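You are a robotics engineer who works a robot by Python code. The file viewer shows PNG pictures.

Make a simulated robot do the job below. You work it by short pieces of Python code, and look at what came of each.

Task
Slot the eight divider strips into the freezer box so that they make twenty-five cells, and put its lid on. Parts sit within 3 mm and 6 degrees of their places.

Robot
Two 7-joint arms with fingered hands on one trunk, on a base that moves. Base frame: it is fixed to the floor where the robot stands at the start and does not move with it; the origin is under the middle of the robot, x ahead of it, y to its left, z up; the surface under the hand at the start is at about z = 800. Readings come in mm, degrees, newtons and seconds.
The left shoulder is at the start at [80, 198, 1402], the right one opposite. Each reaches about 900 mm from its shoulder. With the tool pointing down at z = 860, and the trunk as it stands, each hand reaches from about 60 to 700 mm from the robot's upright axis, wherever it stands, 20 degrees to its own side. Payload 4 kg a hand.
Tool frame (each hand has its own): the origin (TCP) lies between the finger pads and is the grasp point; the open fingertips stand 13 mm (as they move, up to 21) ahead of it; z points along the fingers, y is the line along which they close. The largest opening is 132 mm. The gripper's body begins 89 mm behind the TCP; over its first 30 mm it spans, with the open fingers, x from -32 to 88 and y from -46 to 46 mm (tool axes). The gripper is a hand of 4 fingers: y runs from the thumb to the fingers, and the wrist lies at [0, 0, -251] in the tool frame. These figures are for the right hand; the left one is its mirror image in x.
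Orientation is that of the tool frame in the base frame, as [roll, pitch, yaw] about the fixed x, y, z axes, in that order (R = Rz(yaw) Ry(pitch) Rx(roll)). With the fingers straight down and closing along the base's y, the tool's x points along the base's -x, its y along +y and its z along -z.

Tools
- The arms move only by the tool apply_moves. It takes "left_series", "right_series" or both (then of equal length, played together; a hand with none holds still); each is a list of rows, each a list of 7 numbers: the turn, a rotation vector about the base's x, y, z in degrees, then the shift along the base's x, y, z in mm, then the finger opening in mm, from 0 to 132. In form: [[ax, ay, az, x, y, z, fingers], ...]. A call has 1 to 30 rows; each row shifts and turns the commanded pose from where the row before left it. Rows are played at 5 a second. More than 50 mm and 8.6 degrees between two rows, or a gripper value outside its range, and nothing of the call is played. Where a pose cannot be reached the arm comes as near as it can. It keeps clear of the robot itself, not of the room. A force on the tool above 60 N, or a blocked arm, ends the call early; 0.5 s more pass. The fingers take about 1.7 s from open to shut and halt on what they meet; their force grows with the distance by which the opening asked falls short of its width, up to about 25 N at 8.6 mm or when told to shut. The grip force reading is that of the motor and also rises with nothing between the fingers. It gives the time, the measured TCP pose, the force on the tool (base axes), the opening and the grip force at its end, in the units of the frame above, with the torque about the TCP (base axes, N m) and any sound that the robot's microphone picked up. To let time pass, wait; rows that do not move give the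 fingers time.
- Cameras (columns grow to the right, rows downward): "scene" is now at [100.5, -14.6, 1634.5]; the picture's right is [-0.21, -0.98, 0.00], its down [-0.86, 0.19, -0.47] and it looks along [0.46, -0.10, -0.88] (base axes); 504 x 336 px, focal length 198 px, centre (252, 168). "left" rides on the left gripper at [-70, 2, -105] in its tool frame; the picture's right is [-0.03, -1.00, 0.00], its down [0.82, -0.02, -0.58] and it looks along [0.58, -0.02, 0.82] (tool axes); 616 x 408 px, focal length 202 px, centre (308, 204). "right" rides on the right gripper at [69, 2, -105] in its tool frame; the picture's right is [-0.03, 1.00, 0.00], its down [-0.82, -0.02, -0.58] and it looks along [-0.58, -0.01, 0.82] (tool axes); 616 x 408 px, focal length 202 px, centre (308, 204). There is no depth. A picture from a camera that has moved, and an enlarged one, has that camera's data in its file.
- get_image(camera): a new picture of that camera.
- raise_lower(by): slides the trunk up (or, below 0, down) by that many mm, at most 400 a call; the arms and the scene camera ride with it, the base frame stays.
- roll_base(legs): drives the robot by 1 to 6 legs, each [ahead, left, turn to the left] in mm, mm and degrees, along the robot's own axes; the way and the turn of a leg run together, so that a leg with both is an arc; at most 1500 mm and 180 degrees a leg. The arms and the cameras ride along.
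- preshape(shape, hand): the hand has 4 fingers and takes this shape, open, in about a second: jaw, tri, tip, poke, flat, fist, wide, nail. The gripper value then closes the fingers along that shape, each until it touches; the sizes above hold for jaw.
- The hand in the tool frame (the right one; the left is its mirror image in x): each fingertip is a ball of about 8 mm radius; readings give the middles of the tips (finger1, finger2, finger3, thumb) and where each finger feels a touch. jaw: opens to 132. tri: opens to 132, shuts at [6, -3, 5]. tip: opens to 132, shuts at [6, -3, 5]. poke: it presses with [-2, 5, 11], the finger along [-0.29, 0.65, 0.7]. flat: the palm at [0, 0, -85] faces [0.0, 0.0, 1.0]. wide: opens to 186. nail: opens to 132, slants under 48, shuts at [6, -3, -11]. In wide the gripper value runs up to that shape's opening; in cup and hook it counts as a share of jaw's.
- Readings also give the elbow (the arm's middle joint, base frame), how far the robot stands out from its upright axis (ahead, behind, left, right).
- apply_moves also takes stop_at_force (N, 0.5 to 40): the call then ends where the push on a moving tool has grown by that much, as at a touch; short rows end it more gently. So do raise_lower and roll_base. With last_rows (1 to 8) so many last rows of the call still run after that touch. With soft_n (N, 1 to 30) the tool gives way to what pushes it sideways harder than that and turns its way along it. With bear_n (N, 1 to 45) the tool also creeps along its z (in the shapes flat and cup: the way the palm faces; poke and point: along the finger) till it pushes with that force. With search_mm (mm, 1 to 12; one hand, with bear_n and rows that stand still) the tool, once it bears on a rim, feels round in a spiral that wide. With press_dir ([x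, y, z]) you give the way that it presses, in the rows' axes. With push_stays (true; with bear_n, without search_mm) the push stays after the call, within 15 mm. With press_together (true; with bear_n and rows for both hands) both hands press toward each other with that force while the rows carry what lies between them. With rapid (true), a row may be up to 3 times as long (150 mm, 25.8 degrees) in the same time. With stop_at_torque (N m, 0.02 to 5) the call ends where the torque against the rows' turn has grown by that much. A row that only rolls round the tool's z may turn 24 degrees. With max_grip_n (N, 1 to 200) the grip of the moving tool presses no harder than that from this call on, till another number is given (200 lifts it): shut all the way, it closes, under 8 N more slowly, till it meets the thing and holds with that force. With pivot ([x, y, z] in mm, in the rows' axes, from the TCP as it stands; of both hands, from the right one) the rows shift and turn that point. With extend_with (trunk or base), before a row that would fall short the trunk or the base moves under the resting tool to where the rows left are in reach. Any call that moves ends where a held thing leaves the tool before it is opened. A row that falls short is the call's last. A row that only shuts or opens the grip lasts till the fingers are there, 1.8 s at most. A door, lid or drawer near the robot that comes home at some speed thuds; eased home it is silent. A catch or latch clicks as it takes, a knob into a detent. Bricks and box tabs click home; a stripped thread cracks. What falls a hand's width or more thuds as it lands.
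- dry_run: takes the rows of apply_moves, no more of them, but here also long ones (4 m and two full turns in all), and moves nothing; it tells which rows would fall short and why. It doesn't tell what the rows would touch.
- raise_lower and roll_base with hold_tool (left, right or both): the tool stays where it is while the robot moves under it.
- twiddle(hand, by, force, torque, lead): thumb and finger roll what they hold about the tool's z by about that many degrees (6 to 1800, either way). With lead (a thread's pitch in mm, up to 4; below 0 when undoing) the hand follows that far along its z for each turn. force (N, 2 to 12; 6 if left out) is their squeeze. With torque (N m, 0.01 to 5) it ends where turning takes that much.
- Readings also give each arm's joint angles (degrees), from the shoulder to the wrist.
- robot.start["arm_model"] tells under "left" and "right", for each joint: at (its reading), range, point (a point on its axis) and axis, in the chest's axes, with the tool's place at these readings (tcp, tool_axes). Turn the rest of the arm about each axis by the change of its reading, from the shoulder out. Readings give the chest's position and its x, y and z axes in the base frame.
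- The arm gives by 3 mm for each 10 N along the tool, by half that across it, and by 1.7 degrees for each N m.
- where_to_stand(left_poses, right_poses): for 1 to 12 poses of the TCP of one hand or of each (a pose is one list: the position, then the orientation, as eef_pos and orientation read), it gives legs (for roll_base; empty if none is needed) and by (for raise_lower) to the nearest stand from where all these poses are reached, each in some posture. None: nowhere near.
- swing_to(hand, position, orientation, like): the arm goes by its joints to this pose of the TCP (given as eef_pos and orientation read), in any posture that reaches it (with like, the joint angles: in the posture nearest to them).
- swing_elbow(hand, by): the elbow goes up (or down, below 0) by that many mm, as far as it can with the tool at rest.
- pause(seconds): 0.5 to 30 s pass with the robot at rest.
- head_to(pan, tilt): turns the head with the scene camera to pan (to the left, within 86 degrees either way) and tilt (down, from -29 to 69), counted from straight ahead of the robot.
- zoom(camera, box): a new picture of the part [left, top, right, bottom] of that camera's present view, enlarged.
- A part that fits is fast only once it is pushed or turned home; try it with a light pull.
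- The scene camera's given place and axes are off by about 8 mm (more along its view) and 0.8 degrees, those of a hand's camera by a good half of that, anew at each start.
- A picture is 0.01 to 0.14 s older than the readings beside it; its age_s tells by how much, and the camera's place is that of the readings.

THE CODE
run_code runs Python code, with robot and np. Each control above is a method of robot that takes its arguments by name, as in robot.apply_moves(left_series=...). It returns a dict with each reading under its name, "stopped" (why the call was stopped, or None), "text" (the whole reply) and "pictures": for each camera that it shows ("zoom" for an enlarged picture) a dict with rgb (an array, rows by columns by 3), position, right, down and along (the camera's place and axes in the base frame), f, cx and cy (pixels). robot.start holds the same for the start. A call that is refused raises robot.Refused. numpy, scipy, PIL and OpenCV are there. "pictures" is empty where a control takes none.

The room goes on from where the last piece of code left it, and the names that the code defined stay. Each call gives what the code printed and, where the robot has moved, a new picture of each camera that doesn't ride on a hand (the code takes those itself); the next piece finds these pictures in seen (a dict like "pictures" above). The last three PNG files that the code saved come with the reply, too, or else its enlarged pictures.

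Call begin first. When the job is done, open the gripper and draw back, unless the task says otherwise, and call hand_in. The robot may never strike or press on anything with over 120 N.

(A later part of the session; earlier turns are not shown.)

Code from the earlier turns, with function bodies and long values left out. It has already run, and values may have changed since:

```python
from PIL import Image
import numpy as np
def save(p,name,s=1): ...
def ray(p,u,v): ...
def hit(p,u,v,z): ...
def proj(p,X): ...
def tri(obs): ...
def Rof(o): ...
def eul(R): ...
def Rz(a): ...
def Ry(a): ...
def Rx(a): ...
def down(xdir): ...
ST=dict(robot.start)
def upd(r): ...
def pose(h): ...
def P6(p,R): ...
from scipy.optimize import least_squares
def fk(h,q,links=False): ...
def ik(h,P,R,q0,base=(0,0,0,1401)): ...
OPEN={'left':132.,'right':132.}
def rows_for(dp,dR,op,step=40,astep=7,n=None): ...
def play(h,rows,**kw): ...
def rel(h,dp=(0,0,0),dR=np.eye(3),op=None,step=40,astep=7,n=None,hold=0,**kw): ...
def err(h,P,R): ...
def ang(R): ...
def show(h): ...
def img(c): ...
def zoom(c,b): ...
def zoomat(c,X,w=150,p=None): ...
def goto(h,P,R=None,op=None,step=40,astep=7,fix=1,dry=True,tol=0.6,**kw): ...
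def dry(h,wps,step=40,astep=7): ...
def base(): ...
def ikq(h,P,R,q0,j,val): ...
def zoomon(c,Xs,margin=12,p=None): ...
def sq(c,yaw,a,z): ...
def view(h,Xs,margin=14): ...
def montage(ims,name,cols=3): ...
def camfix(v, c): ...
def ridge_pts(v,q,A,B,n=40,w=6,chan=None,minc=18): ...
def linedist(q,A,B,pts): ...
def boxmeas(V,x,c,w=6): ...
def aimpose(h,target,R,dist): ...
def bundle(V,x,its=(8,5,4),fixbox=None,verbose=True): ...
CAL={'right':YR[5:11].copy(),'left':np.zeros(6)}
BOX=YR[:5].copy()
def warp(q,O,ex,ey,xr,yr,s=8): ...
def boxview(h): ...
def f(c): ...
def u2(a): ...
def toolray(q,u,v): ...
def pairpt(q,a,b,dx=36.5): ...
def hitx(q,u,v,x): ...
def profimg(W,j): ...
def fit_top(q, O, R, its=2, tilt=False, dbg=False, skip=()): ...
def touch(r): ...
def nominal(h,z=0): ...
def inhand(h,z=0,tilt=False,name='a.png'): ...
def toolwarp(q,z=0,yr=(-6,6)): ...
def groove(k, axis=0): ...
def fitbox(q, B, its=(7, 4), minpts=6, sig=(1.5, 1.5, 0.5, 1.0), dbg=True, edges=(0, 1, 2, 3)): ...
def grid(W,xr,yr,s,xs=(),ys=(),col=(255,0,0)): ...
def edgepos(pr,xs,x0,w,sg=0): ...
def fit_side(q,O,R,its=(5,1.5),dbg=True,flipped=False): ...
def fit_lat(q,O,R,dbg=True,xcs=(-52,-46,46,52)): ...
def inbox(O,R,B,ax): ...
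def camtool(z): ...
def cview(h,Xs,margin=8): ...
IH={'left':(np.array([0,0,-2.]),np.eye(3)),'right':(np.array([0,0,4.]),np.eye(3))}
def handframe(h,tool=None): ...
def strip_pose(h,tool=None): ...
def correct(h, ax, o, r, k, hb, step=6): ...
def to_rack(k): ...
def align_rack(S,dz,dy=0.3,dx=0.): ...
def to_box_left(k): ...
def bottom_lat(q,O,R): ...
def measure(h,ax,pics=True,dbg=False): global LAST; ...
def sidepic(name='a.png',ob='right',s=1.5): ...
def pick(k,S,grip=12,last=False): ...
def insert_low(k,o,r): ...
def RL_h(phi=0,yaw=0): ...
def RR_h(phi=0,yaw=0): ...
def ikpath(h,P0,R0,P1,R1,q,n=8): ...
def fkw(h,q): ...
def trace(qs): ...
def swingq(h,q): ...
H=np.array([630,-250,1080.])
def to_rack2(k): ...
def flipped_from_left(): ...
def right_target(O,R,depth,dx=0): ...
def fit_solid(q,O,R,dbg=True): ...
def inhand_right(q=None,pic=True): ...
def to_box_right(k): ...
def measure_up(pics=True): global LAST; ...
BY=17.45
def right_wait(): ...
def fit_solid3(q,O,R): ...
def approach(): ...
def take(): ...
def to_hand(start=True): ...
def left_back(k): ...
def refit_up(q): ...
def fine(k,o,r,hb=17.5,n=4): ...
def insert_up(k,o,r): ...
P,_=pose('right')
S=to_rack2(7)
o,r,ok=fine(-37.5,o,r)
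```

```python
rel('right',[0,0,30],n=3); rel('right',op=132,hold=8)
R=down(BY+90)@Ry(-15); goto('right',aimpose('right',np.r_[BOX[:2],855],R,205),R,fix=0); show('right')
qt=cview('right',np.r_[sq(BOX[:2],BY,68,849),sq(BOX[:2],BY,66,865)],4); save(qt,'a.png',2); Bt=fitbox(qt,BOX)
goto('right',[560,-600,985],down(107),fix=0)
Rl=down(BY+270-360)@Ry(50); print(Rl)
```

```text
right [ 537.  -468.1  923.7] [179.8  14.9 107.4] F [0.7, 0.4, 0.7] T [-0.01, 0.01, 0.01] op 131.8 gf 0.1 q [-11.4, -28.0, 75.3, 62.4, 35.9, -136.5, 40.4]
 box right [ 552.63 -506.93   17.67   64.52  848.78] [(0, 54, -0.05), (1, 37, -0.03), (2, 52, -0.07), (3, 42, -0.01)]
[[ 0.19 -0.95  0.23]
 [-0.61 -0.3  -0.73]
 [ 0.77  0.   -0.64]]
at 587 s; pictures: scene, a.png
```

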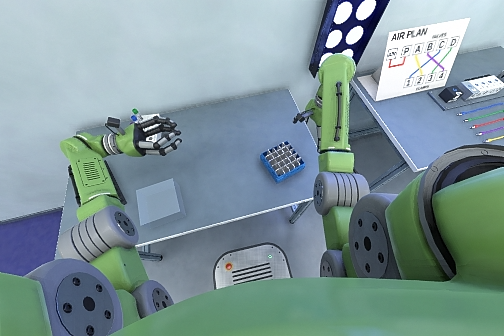

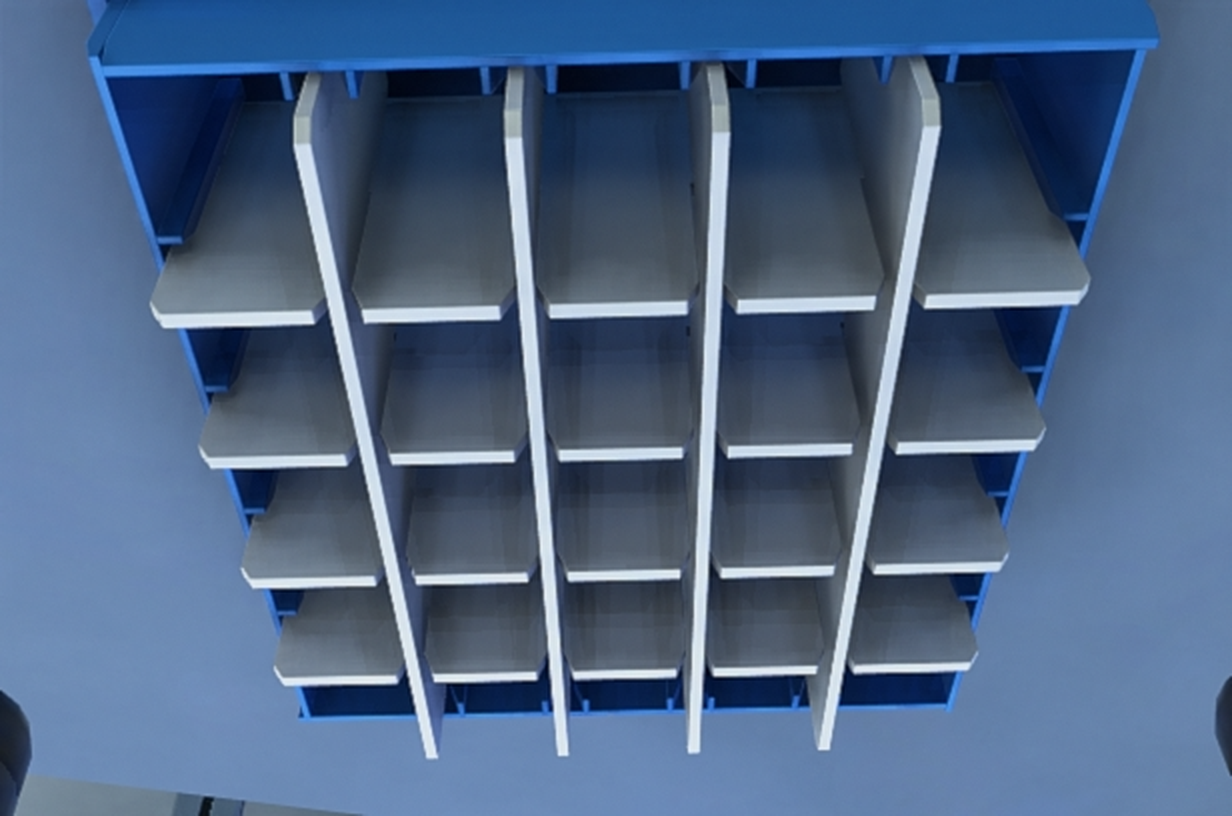

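```python
BOX[:3]=[552.0,-507.8,17.55]; BY=17.55
rel('left',op=132,hold=8)
goto('left',[570,-290,950],RL_h(),fix=0); show('left')
qs=cview('left',np.r_[sq(BOX[:2],BY,70,800),sq(BOX[:2],BY,66,866)],3); save(qs,'a.png',2); Bs=fitbox(qs,BOX)
n=u2(Bs[2]+90); t=u2(Bs[2]); c=np.r_[Bs[:2],Bs[4]]
W=warp(qs,c+n*65.2,t,[0,0,1],(-75,75),(-55,25),8); Image.fromarray(grid(W,(-75,75),(-55,25),8,(-65,65),(0,14))).save('b.png')
W=warp(qs,c+[0,0,14],t,n,(-70,70),(-70,70),7); g=grid(W,(-70,70),(-70,70),7,(-37.5,-12.5,12.5,37.5),(-37.5,-12.5,12.5,37.5)); Image.fromarray(g).save('c.png')
```

```text
left [ 568.4 -290.4  949.4] [-173.6   89.9   96.5] F [0.5, 0.5, -0.8] T [0.03, 0.05, 0.02] op 132.1 gf 0.0 q [6.2, -4.4, 57.6, 15.5, 127.3, -117.7, 18.1]
 box left [ 550.94 -508.52   17.36   64.52  849.55] [(0, 56, 0.11), (1, 11, 0.05), (3, 60, 0.01)]
at 593 s; pictures: scene, a.png, b.png, c.png
```

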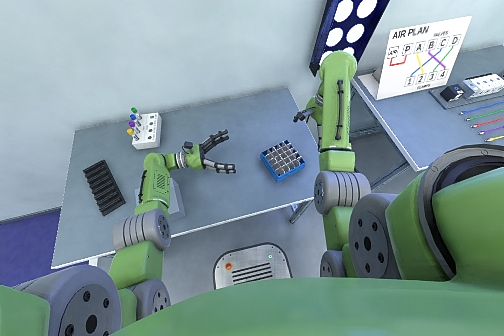

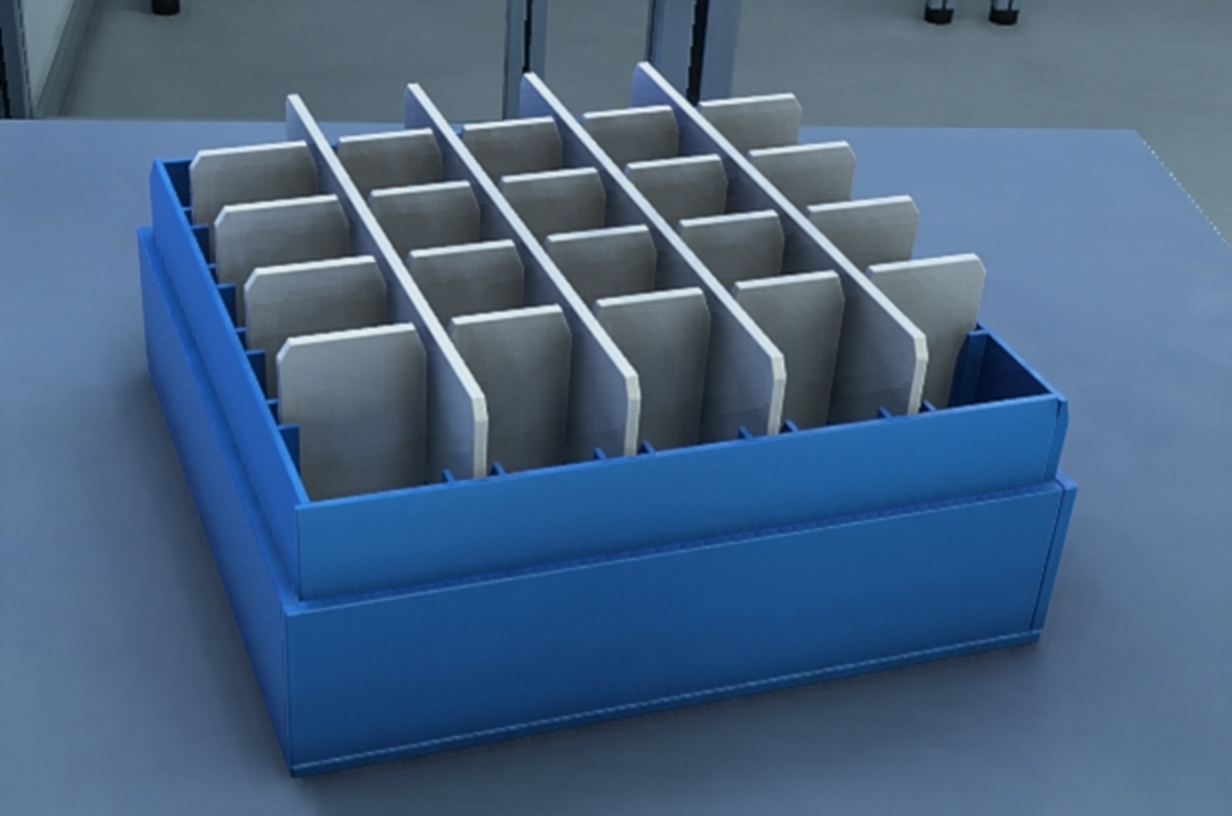

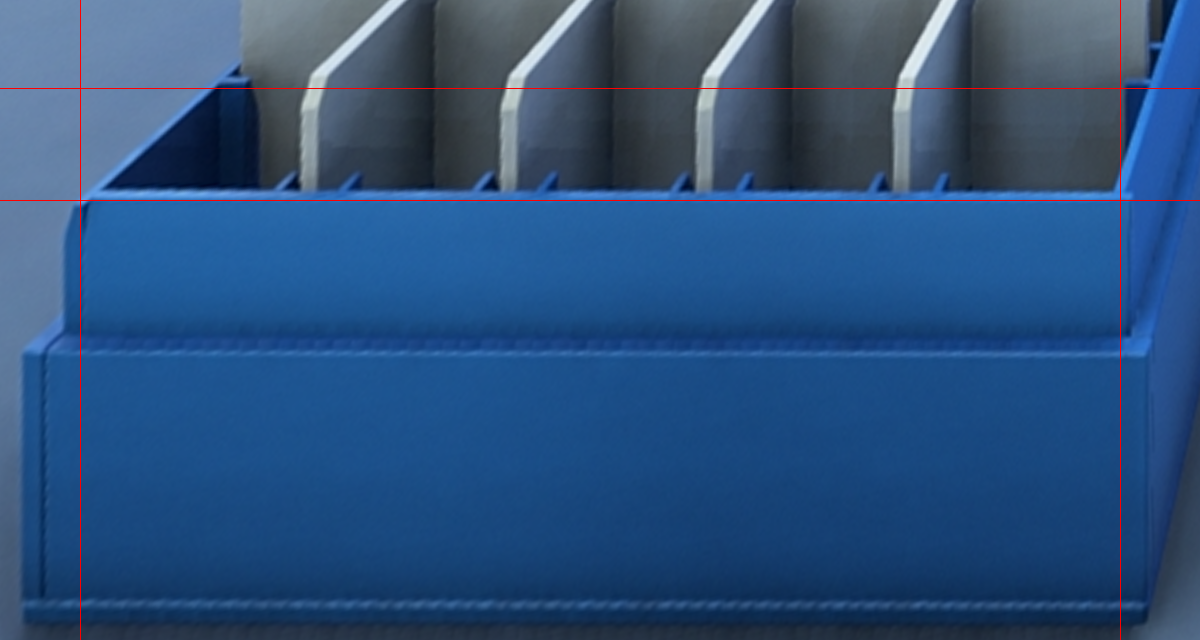

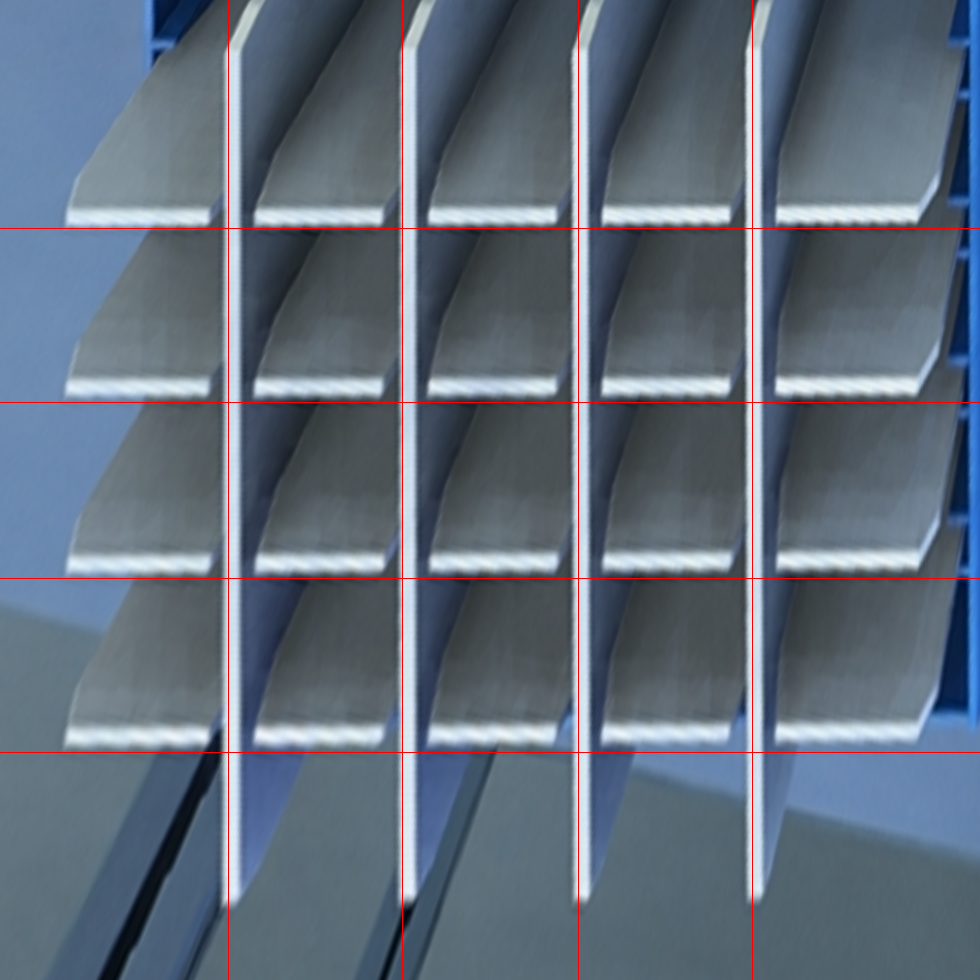

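```python
goto('left',[570,-200,1030],RL_h(),fix=0)
goto('left',[570,0,1015],Rx(-45)@down(90),fix=0)
goto('left',[500,260,1000],down(110),fix=0); show('left')
upd(robot.roll_base(legs=[[35,80,0]])); print(base()); show('right')
goto('right',[590,-300,985],down(103),fix=0)
goto('right',[500,-10,950],down(99),fix=0); show('right'); show('left')
save(img('right'),'a.png',2)
```

```text
left [ 499.4  260.7 1001.8] [-179.6   -0.1  109.7] F [0.0, 0.5, -0.2] T [0.01, 0.02, -0.01] op 132.1 gf 0.0 q [45.1, 5.0, 77.6, 27.0, 55.0, -141.5, 29.7]
(113.7, -195.6, -0.3, 1338.4)
right [ 598.3 -515.8  985. ] [179.8   0.3 107. ] F [0.0, -0.4, 0.5] T [-0.04, -0.02, 0.0] op 131.8 gf 0.1 q [16.5, -14.7, 84.1, 43.4, 59.6, -147.2, 25.8]
right [499.9  -9.7 951. ] [179.9   0.1  99.3] F [0.2, 0.6, -0.5] T [0.0, -0.01, 0.02] op 131.8 gf 0.1 q [-51.6, 6.3, 73.6, 22.0, 45.1, -127.3, 87.3]
left [ 535.   338.4 1001.2] [-179.8    0.   109.6] F [0.2, 0.4, -0.5] T [0.02, 0.02, -0.03] op 132.1 gf 0.0 q [44.9, 4.5, 80.6, 23.5, 53.4, -139.6, 28.4]
at 605 s; pictures: scene, a.png
```

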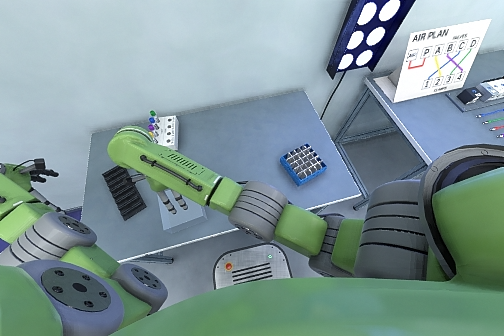

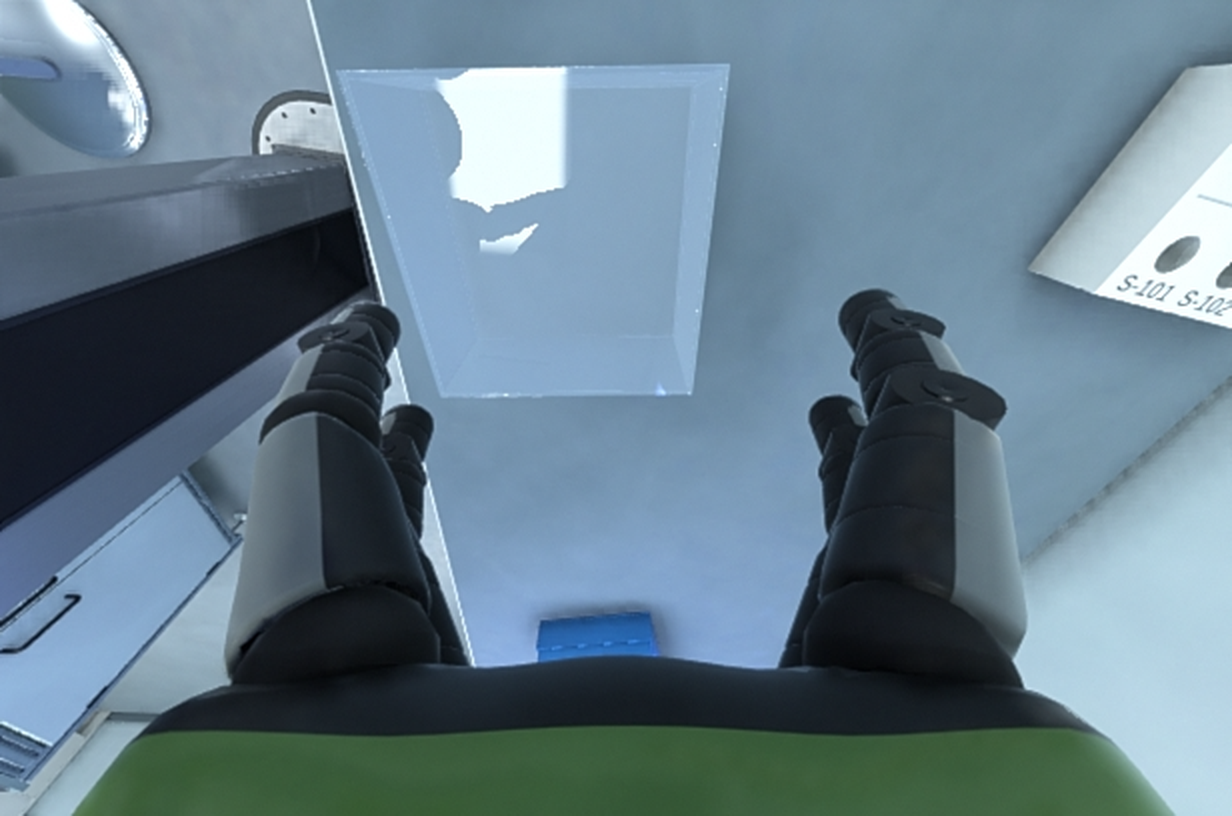

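```python
p=camfix(dict(img('right'),tool=pose('right')),CAL['right'])
for z in(850,870,880):
    C=np.array([hit(p,u/2,v/2,z) for u,v in[(337,71),(729,64),(692,394),(441,397)]]); print(z,C.mean(0),[round(np.linalg.norm(C[i]-C[i-1]),1) for i in range(4)],np.degrees(np.arctan2(*(C[1]-C[0])[[1,0]])))
C=np.array([hit(p,u/2,v/2,870) for u,v in[(337,71),(729,64),(692,394),(441,397)]]); LC=C.mean(0)
L1=cview('right',C,8); save(L1,'a.png',2)
goto('right',[LC[0]-20,LC[1]+60,945],down(99),fix=0); show('right')
L2=cview('right',np.r_[C,C-[0,0,70]],8); save(L2,'b.png',2)
```

```text
850 [465.76  -9.43 850.  ] [np.float64(156.2), np.float64(155.7), np.float64(156.0), np.float64(155.8)] 8.879370943968272
870 [468.    -3.24 870.  ] [np.float64(141.2), np.float64(140.8), np.float64(141.0), np.float64(140.9)] 8.879370943968276
880 [469.11  -0.15 880.  ] [np.float64(133.7), np.float64(133.3), np.float64(133.6), np.float64(133.4)] 8.879370943968281
right [449.6  56.9 944.4] [179.9   0.2  98.9] F [-0.2, -0.4, -0.1] T [-0.01, 0.01, 0.01] op 131.8 gf 0.0 q [-60.5, 15.0, 66.7, 17.2, 42.2, -122.6, 93.9]
at 606 s; pictures: scene, a.png, b.png
```

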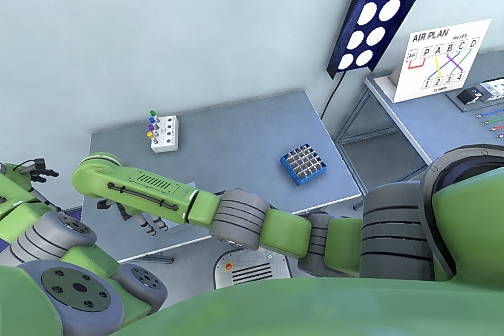

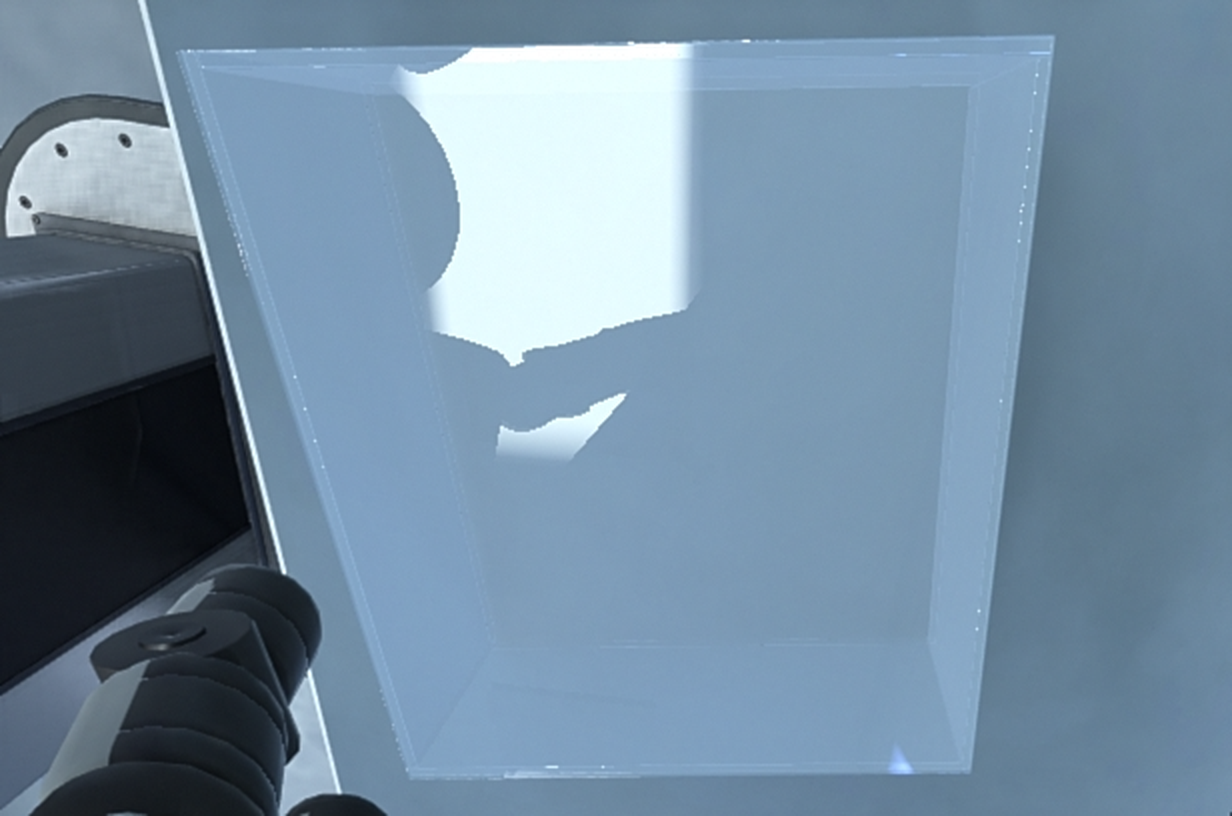

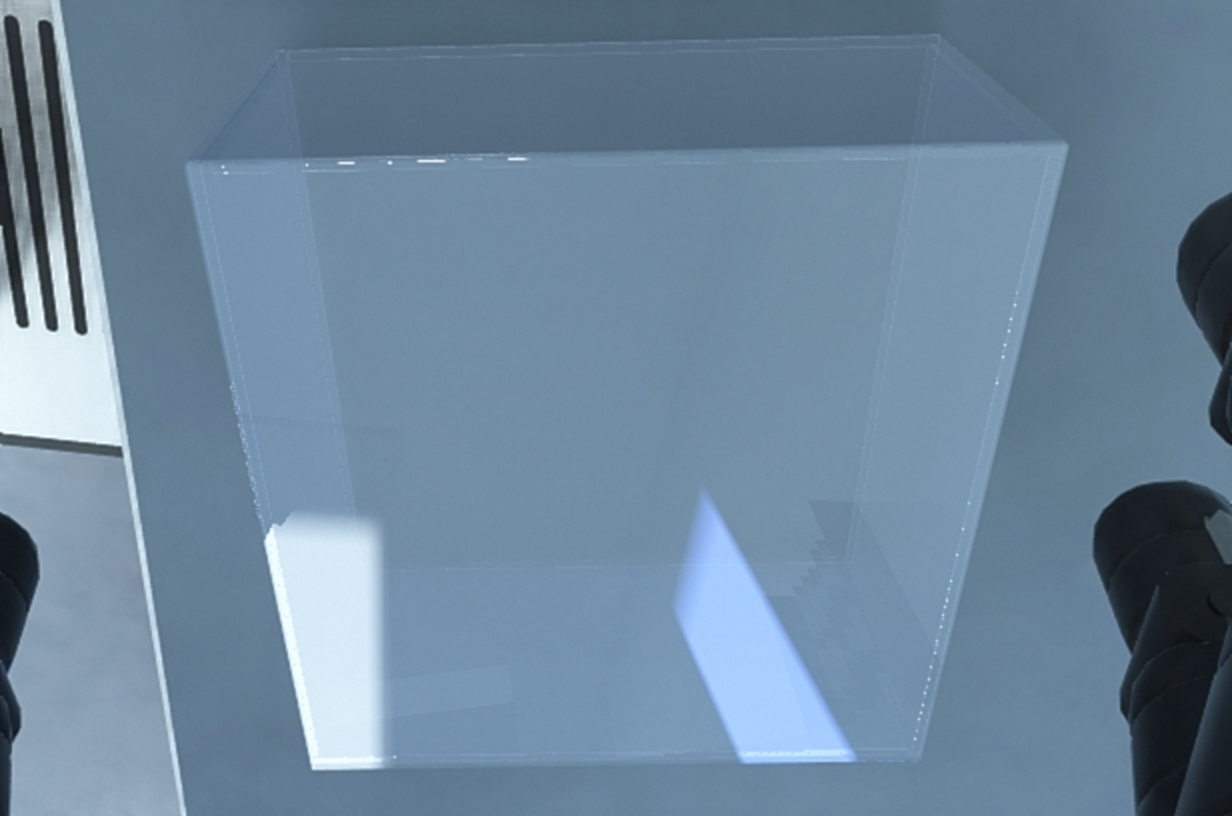

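```python
c1=[(177,50),(1055,36),(971,773),(410,779)]; c2=[(187,161),(1069,144),(921,761),(311,770)]
T=np.array([tri([(L1,a[0]/2,a[1]/2),(L2,b[0]/2,b[1]/2)]) for a,b in zip(c1,c2)]); print(T,T.mean(0),[round(np.linalg.norm(T[i]-T[i-1]),1) for i in range(4)])
def f(x):
    C=sq(x[:2],x[2],x[3],x[4])[[1,0,3,2]]; out=[]
    for q,cs in((L1,c1),(L2,c2)): out+=list((proj(q,C)-np.array(cs)/2).ravel())
    B=sq(x[:2],x[2],x[3],x[5])[[1,0]]; out+=list((proj(L2,B)-np.array([(278,51),(939,34)])/2).ravel())
    return np.array(out)
s=least_squares(f,[468,-3,9,69,872,799]); LID=s.x; print(LID,s.fun.round(1))
goto('right',[LID[0],LID[1],960],down(LID[2]+90),fix=0)
r=upd(robot.preshape(shape='wide',hand='right')); OPEN['right']=186.; show('right'); print(ST['right_fingertips'])
for op in (165,140): rel('right',op=op,hold=3); print(op,ST['right_opening'],ST['right_fingertips'])
save(img('right'),'a.png',2)
rel('right',op=165,hold=3)
```

```text
[[388.07  56.25 869.91]
 [527.58  77.88 870.54]
 [548.69 -60.7  872.06]
 [410.2  -82.65 871.67]] [468.63  -2.3  871.04] [np.float64(140.7), np.float64(141.2), np.float64(140.2), np.float64(140.2)]
[468.92  -2.84   8.77  70.73 870.28 794.71] [ 2.5 -1.7  4.1 -1.5  1.9 -0.3  1.  -0.6 -2.3  2.1 -2.1  1.4 -1.3 -0.2 -1.  -0.5 -1.2  0.1 -2.   1.3]
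right [465.3  -2.1 960.7] [-179.7    0.    98.8] F [0.0, -0.2, -0.4] T [0.03, 0.03, -0.02] op 186.1 gf 0.1 q [-55.0, 1.7, 80.5, 20.2, 46.3, -128.5, 92.1]
[[18.4, 100.2, -11.7], [-17.4, 102.0, -12.0], [-18.0, -101.7, -12.5], [18.8, -101.4, -14.2]]
165 165.9 [[17.8, 90.6, -5.8], [-18.0, 91.3, -5.6], [-17.6, -90.6, -5.9], [18.1, -90.1, -5.2]]
140 137.3 [[18.0, 77.9, 2.8], [-17.0, 77.9, 3.4], [-18.3, -77.9, 3.0], [18.4, -78.1, 3.0]]
at 613 s; pictures: scene, a.png
```

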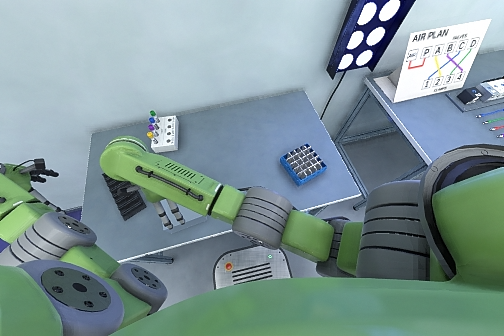

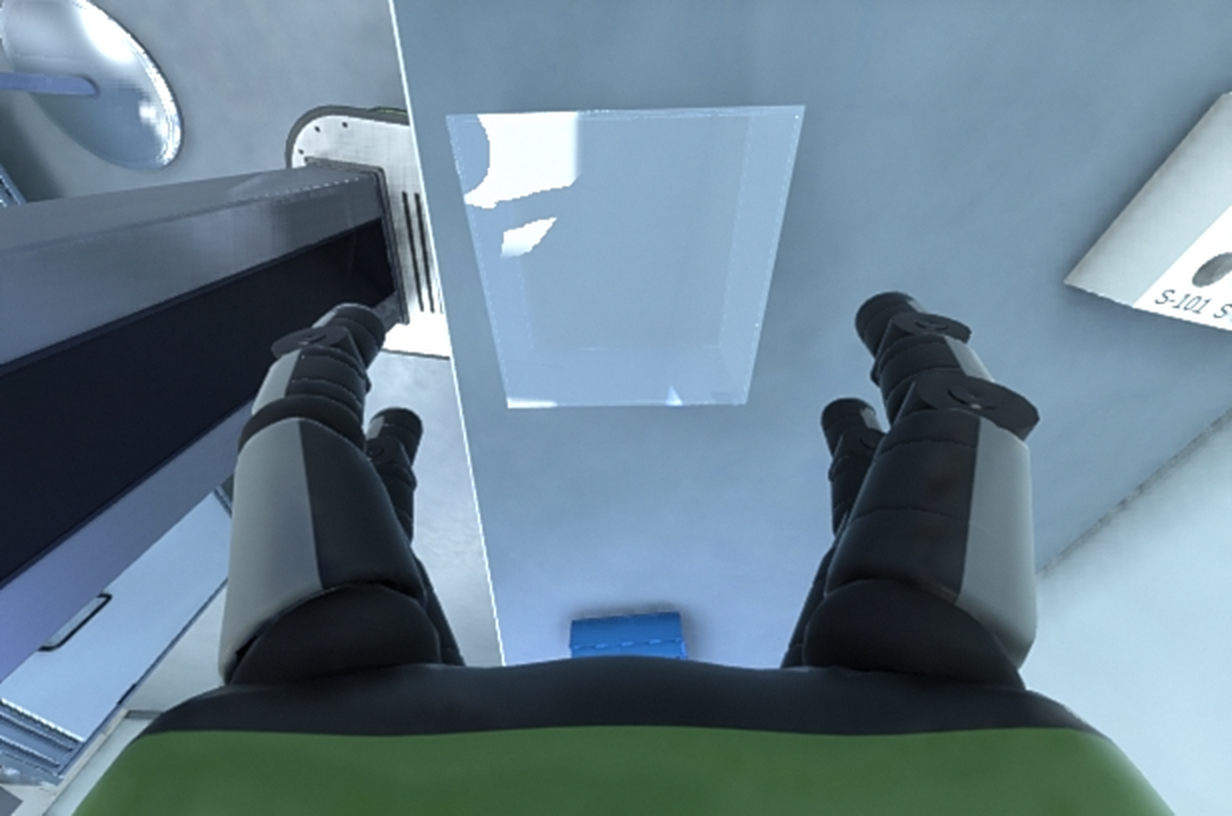

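```python
goto('right',[LID[0],LID[1],895],down(LID[2]+90),fix=1)
r=rel('right',[0,0,-33],n=22,stop_at_force=3); show('right')
save(img('right'),'c.png',1.5)
if not r['stopped']:
    r=rel('right',op=146,hold=2,max_grip_n=18); r=rel('right',op=125,hold=5,max_grip_n=18); show('right'); print(touch(r),ST['right_fingertips'])
    r=rel('right',[0,0,12],n=6,hold=3); show('right'); print(touch(r))
    save(img('right'),'a.png',2)
```

```text
right [467.8  -3.7 863.6] [-179.9    0.3   98.8] F [0.3, 0.0, -0.8] T [-0.02, 0.02, -0.04] op 163.9 gf 0.1 q [-55.0, 2.3, 66.3, 23.4, 36.7, -112.6, 82.8]
right [468.1  -3.8 863.9] [-179.9    0.2   98.8] F [0.4, -0.2, 1.7] T [-0.05, 0.07, 0.01] op 127.1 gf 16.0 q [-54.9, 2.4, 66.3, 23.4, 36.8, -112.6, 82.8]
['right_touch: [[17.4, 68.6, -8.3], [-17.3, 68.5, -8.9], [-18.1, -70.8, -8.4], [18.4, -71.3, -9.4]]'] [[17.8, 74.8, 4.3], [-18.2, 73.7, 3.8], [-17.9, -75.9, 3.0], [17.6, -76.0, 3.7]]
right [468.7  -2.4 874.6] [-179.9    0.3   98.8] F [0.6, 0.0, -1.0] T [-0.06, -0.02, 0.02] op 126.5 gf 12.8 q [-55.0, 2.2, 68.1, 23.0, 37.7, -114.4, 83.7]
['right_touch: [[18.2, 69.2, -7.9], [-17.7, 68.8, -7.6], [-18.1, -70.7, -7.8], [18.0, -70.7, -8.5]]']
at 625 s; pictures: scene, c.png, a.png
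```

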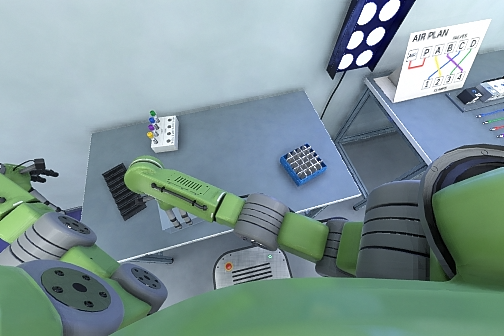

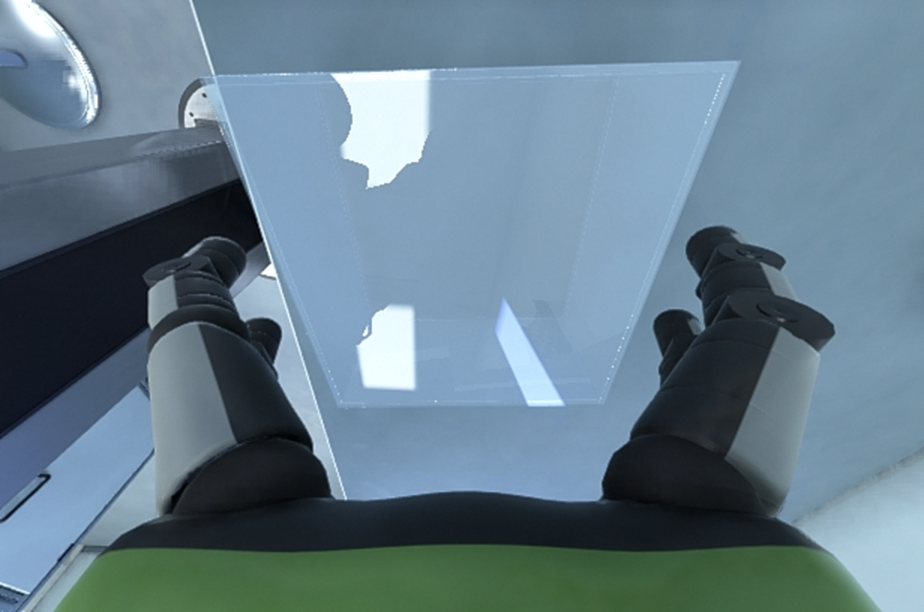

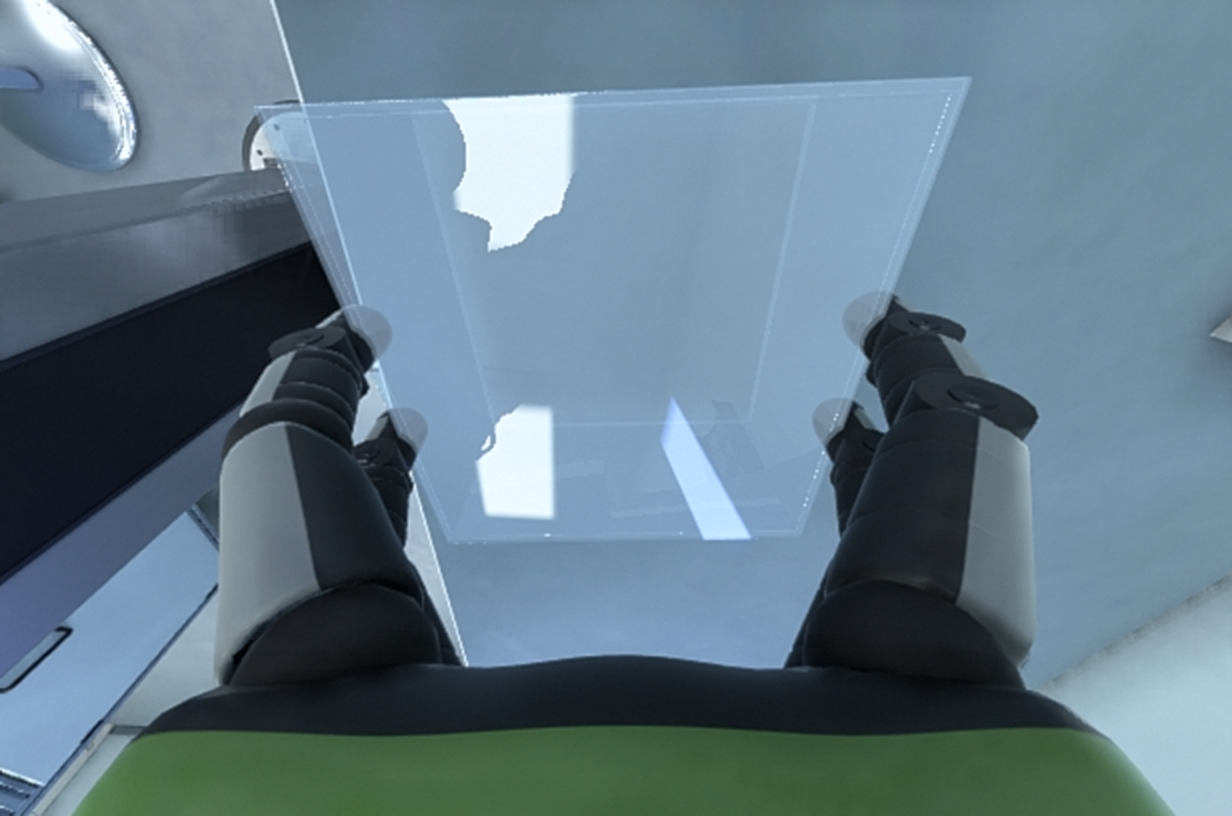

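```python
r=rel('right',op=112,hold=3,max_grip_n=18); show('right'); print(touch(r))
def lidpts(z=-8):
    P,Rt=pose('right'); return np.array([P+Rt@np.array([sx*71,sy*71,z]) for sx,sy in[(1,-1),(1,1),(-1,1),(-1,-1)]])
La=cview('right',lidpts(),8); save(La,'a.png',2)
rel('right',[0,0,25],n=5); upd(robot.pause(seconds=3)); show('right'); print(touch(ST))
Lb=cview('right',lidpts(),8); save(Lb,'b.png',2)
for q in (La,Lb):
    P,Rt=q['tool']; W=warp(q,P+Rt@np.array([0,0,-8]),-Rt[:,0],Rt[:,1],(-78,78),(-78,78),4)
    q['W']=grid(W,(-78,78),(-78,78),4,(-70,70),(-70,70))
Image.fromarray(np.hstack([La['W'],Lb['W']])).save('c.png')
```

```text
right [468.7  -2.4 874.5] [-179.9    0.3   98.8] F [0.2, -0.3, -1.4] T [-0.04, 0.01, 0.02] op 126.4 gf 18.0 q [-55.0, 2.2, 68.1, 23.0, 37.7, -114.4, 83.7]
['right_touch: [[18.0, 69.4, -7.6], [-18.4, 68.7, -7.8], [-17.9, -71.1, -6.6], [18.3, -71.3, -6.6]]']
right [468.3  -1.2 899.9] [-179.9    0.3   98.8] F [0.1, -0.2, -1.0] T [0.01, 0.05, 0.03] op 126.5 gf 17.6 q [-55.0, 1.7, 72.1, 22.1, 39.8, -118.3, 85.9]
['right_touch: [[18.5, 69.4, -7.4], [-18.5, 69.2, -8.3], [-17.8, -70.1, -7.1], [18.2, -71.6, -6.9]]']
at 630 s; pictures: scene, a.png, b.png, c.png
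```

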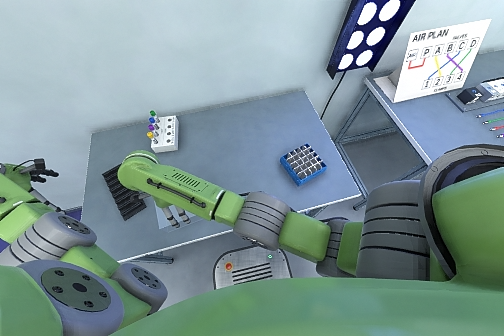

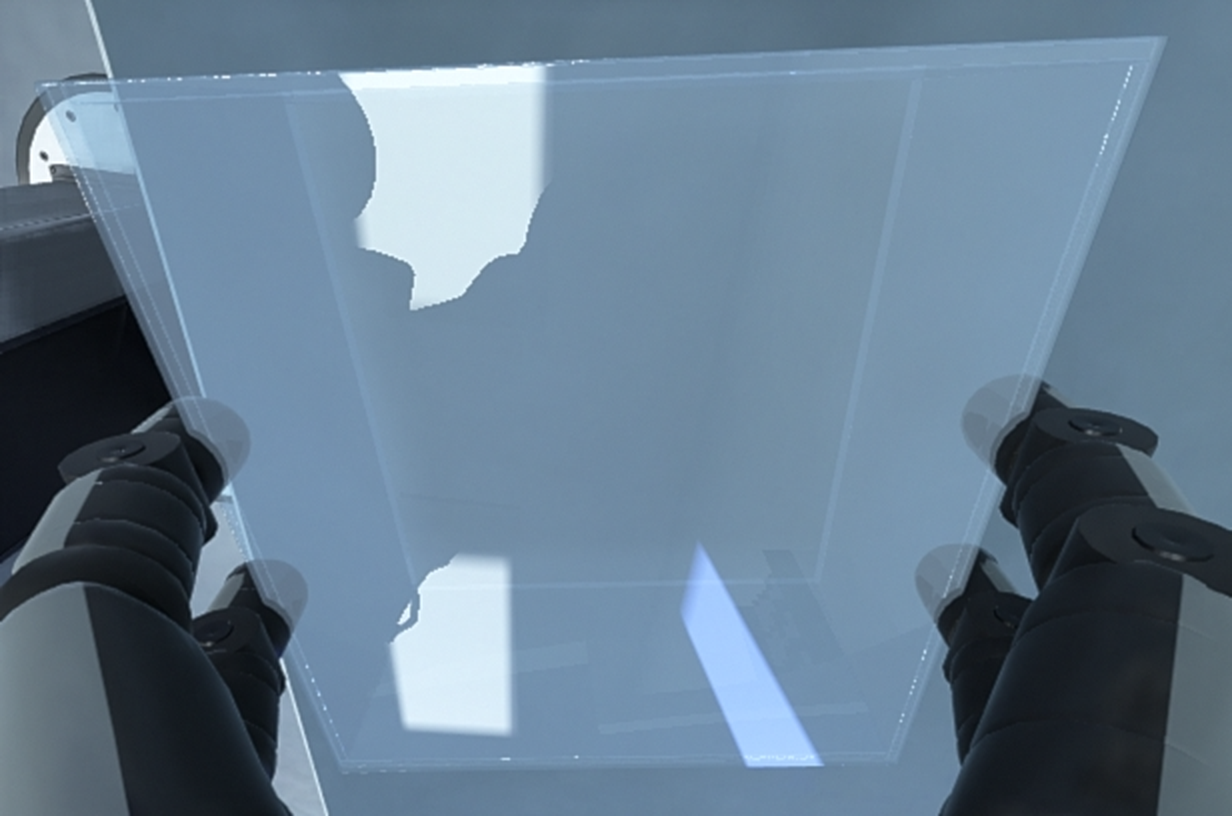

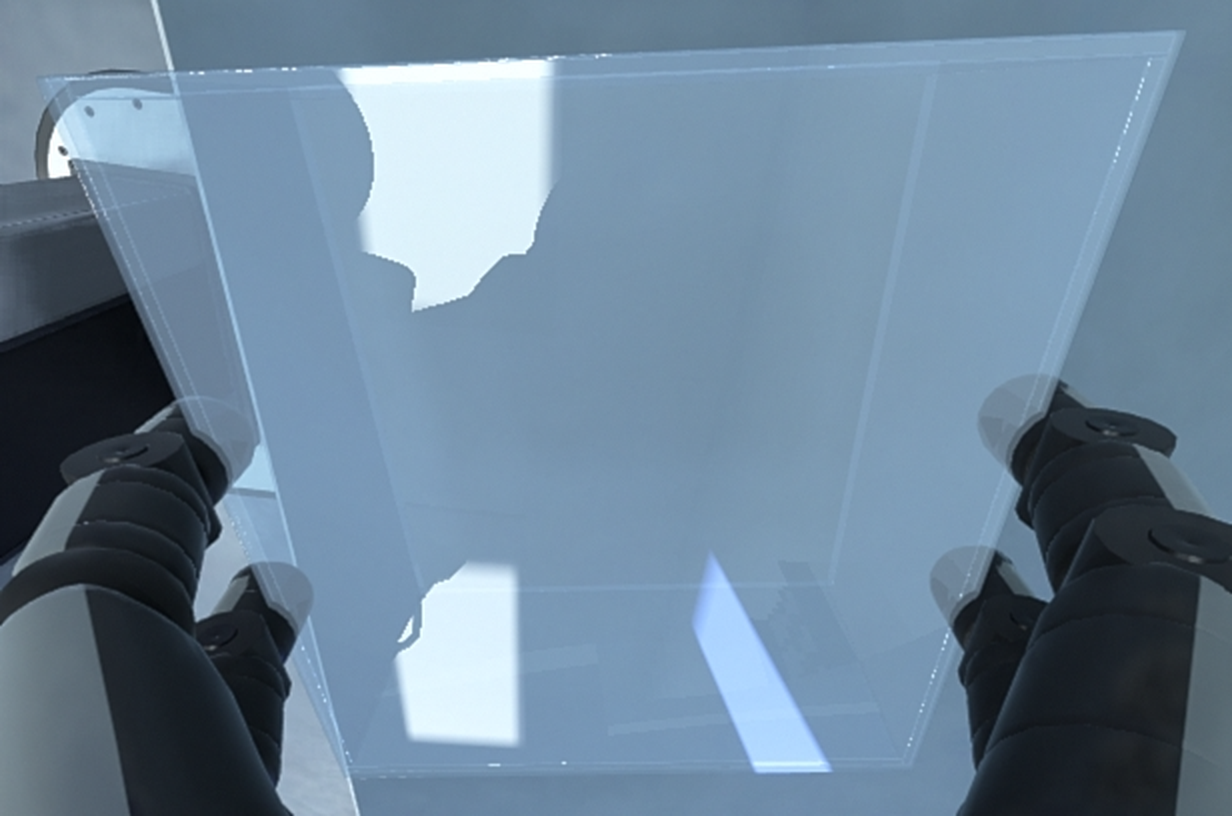

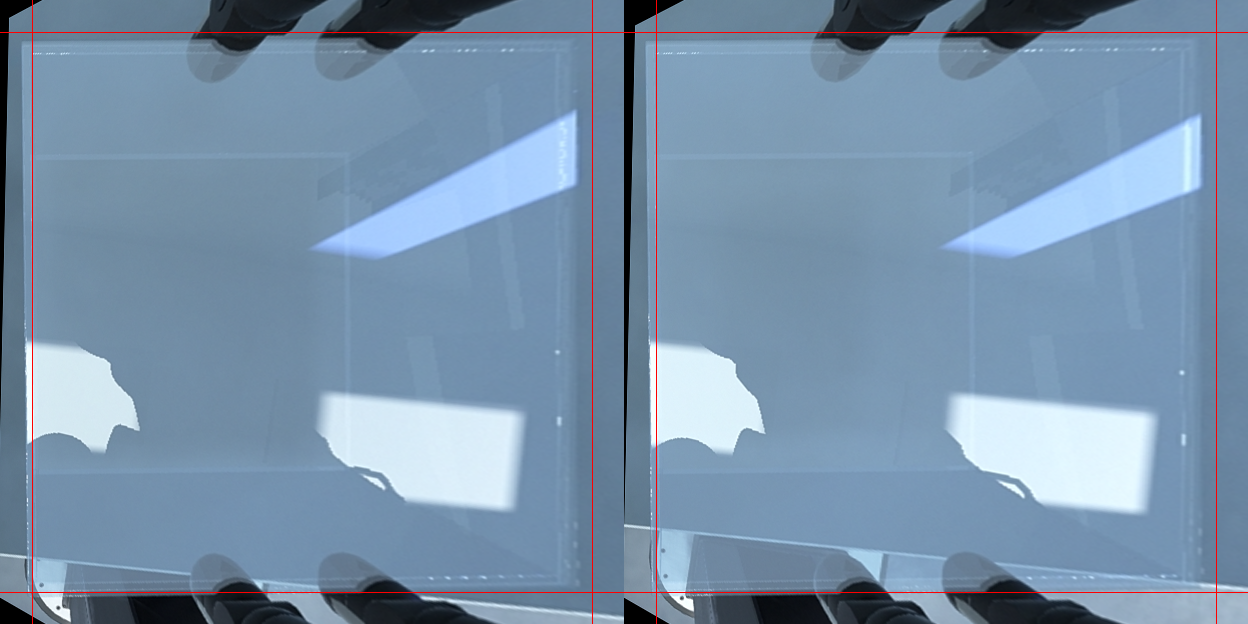

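```python
top=[(36,76),(1187,30),(916,768),(349,778)]; bot=[(836,585),(422,592)]
Ph,Rh=handframe('right',Lb['tool']); sg=np.array([(-1,-1),(-1,1),(1,1),(1,-1)],float)
def f(x,a=69.2):
    R=Rh@Rof(x[3:6]); O=Ph+Rh@x[:3]
    T=O+np.c_[sg*a,np.zeros(4)]@R.T; B=O+np.c_[sg[2:]*(a-1),-x[6]*np.ones(2)]@R.T
    return np.r_[(proj(Lb,T)-np.array(top)/2).ravel(),(proj(Lb,B)-np.array(bot)/2).ravel()*.5]
s=least_squares(f,[0,0,8,0,0,0,72]); print(s.x,s.fun.round(1)); LH=s.x[6]
IH['right']=(s.x[:3].copy(),Rof(s.x[3:6]))
goto('right',[480,-20,975],down(99),fix=0,step=25)
goto('right',[570,-280,975],down(103),fix=0,step=25)
goto('right',np.r_[BOX[:2],965],down(BY+90),fix=0,step=25); show('right'); print(touch(ST))
goto('left',[590,100,1000],down(100),fix=0)
goto('left',[590,0,1015],Rx(-45)@down(90),fix=0)
goto('left',[590,-180,1000],RL_h(),fix=0)
goto('left',[590,-250,940],RL_h(),fix=0); show('left')
save(img('left'),'a.png',2); save(img('right'),'b.png',2)
```

```text
[-2.74 -0.72  7.75  0.05  0.32  0.67 71.5 ] [ 0.6  0.7  0.6 -0.7 -1.  -0.3 -0.9  0.2 -1.2 -0.2 -0.1  0.7]
right [ 553.4 -509.2  966.1] [-179.7    0.2  108.1] F [0.1, -0.2, -1.4] T [0.03, -0.02, 0.0] op 126.5 gf 17.9 q [16.7, -28.9, 91.8, 50.2, 61.1, -149.3, 26.3]
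['right_touch: [[18.9, 69.8, -7.7], [-19.1, 69.2, -8.4], [-17.7, -70.8, -6.5], [18.3, -71.4, -7.3]]']
left [ 588.5 -249.9  940. ] [-155.3   89.8  114.5] F [-0.3, 0.7, 0.0] T [0.02, 0.06, 0.05] op 132.1 gf 0.0 q [0.8, -9.4, 62.3, 15.5, 125.4, -110.5, 14.1]
at 646 s; pictures: scene, a.png, b.png
```

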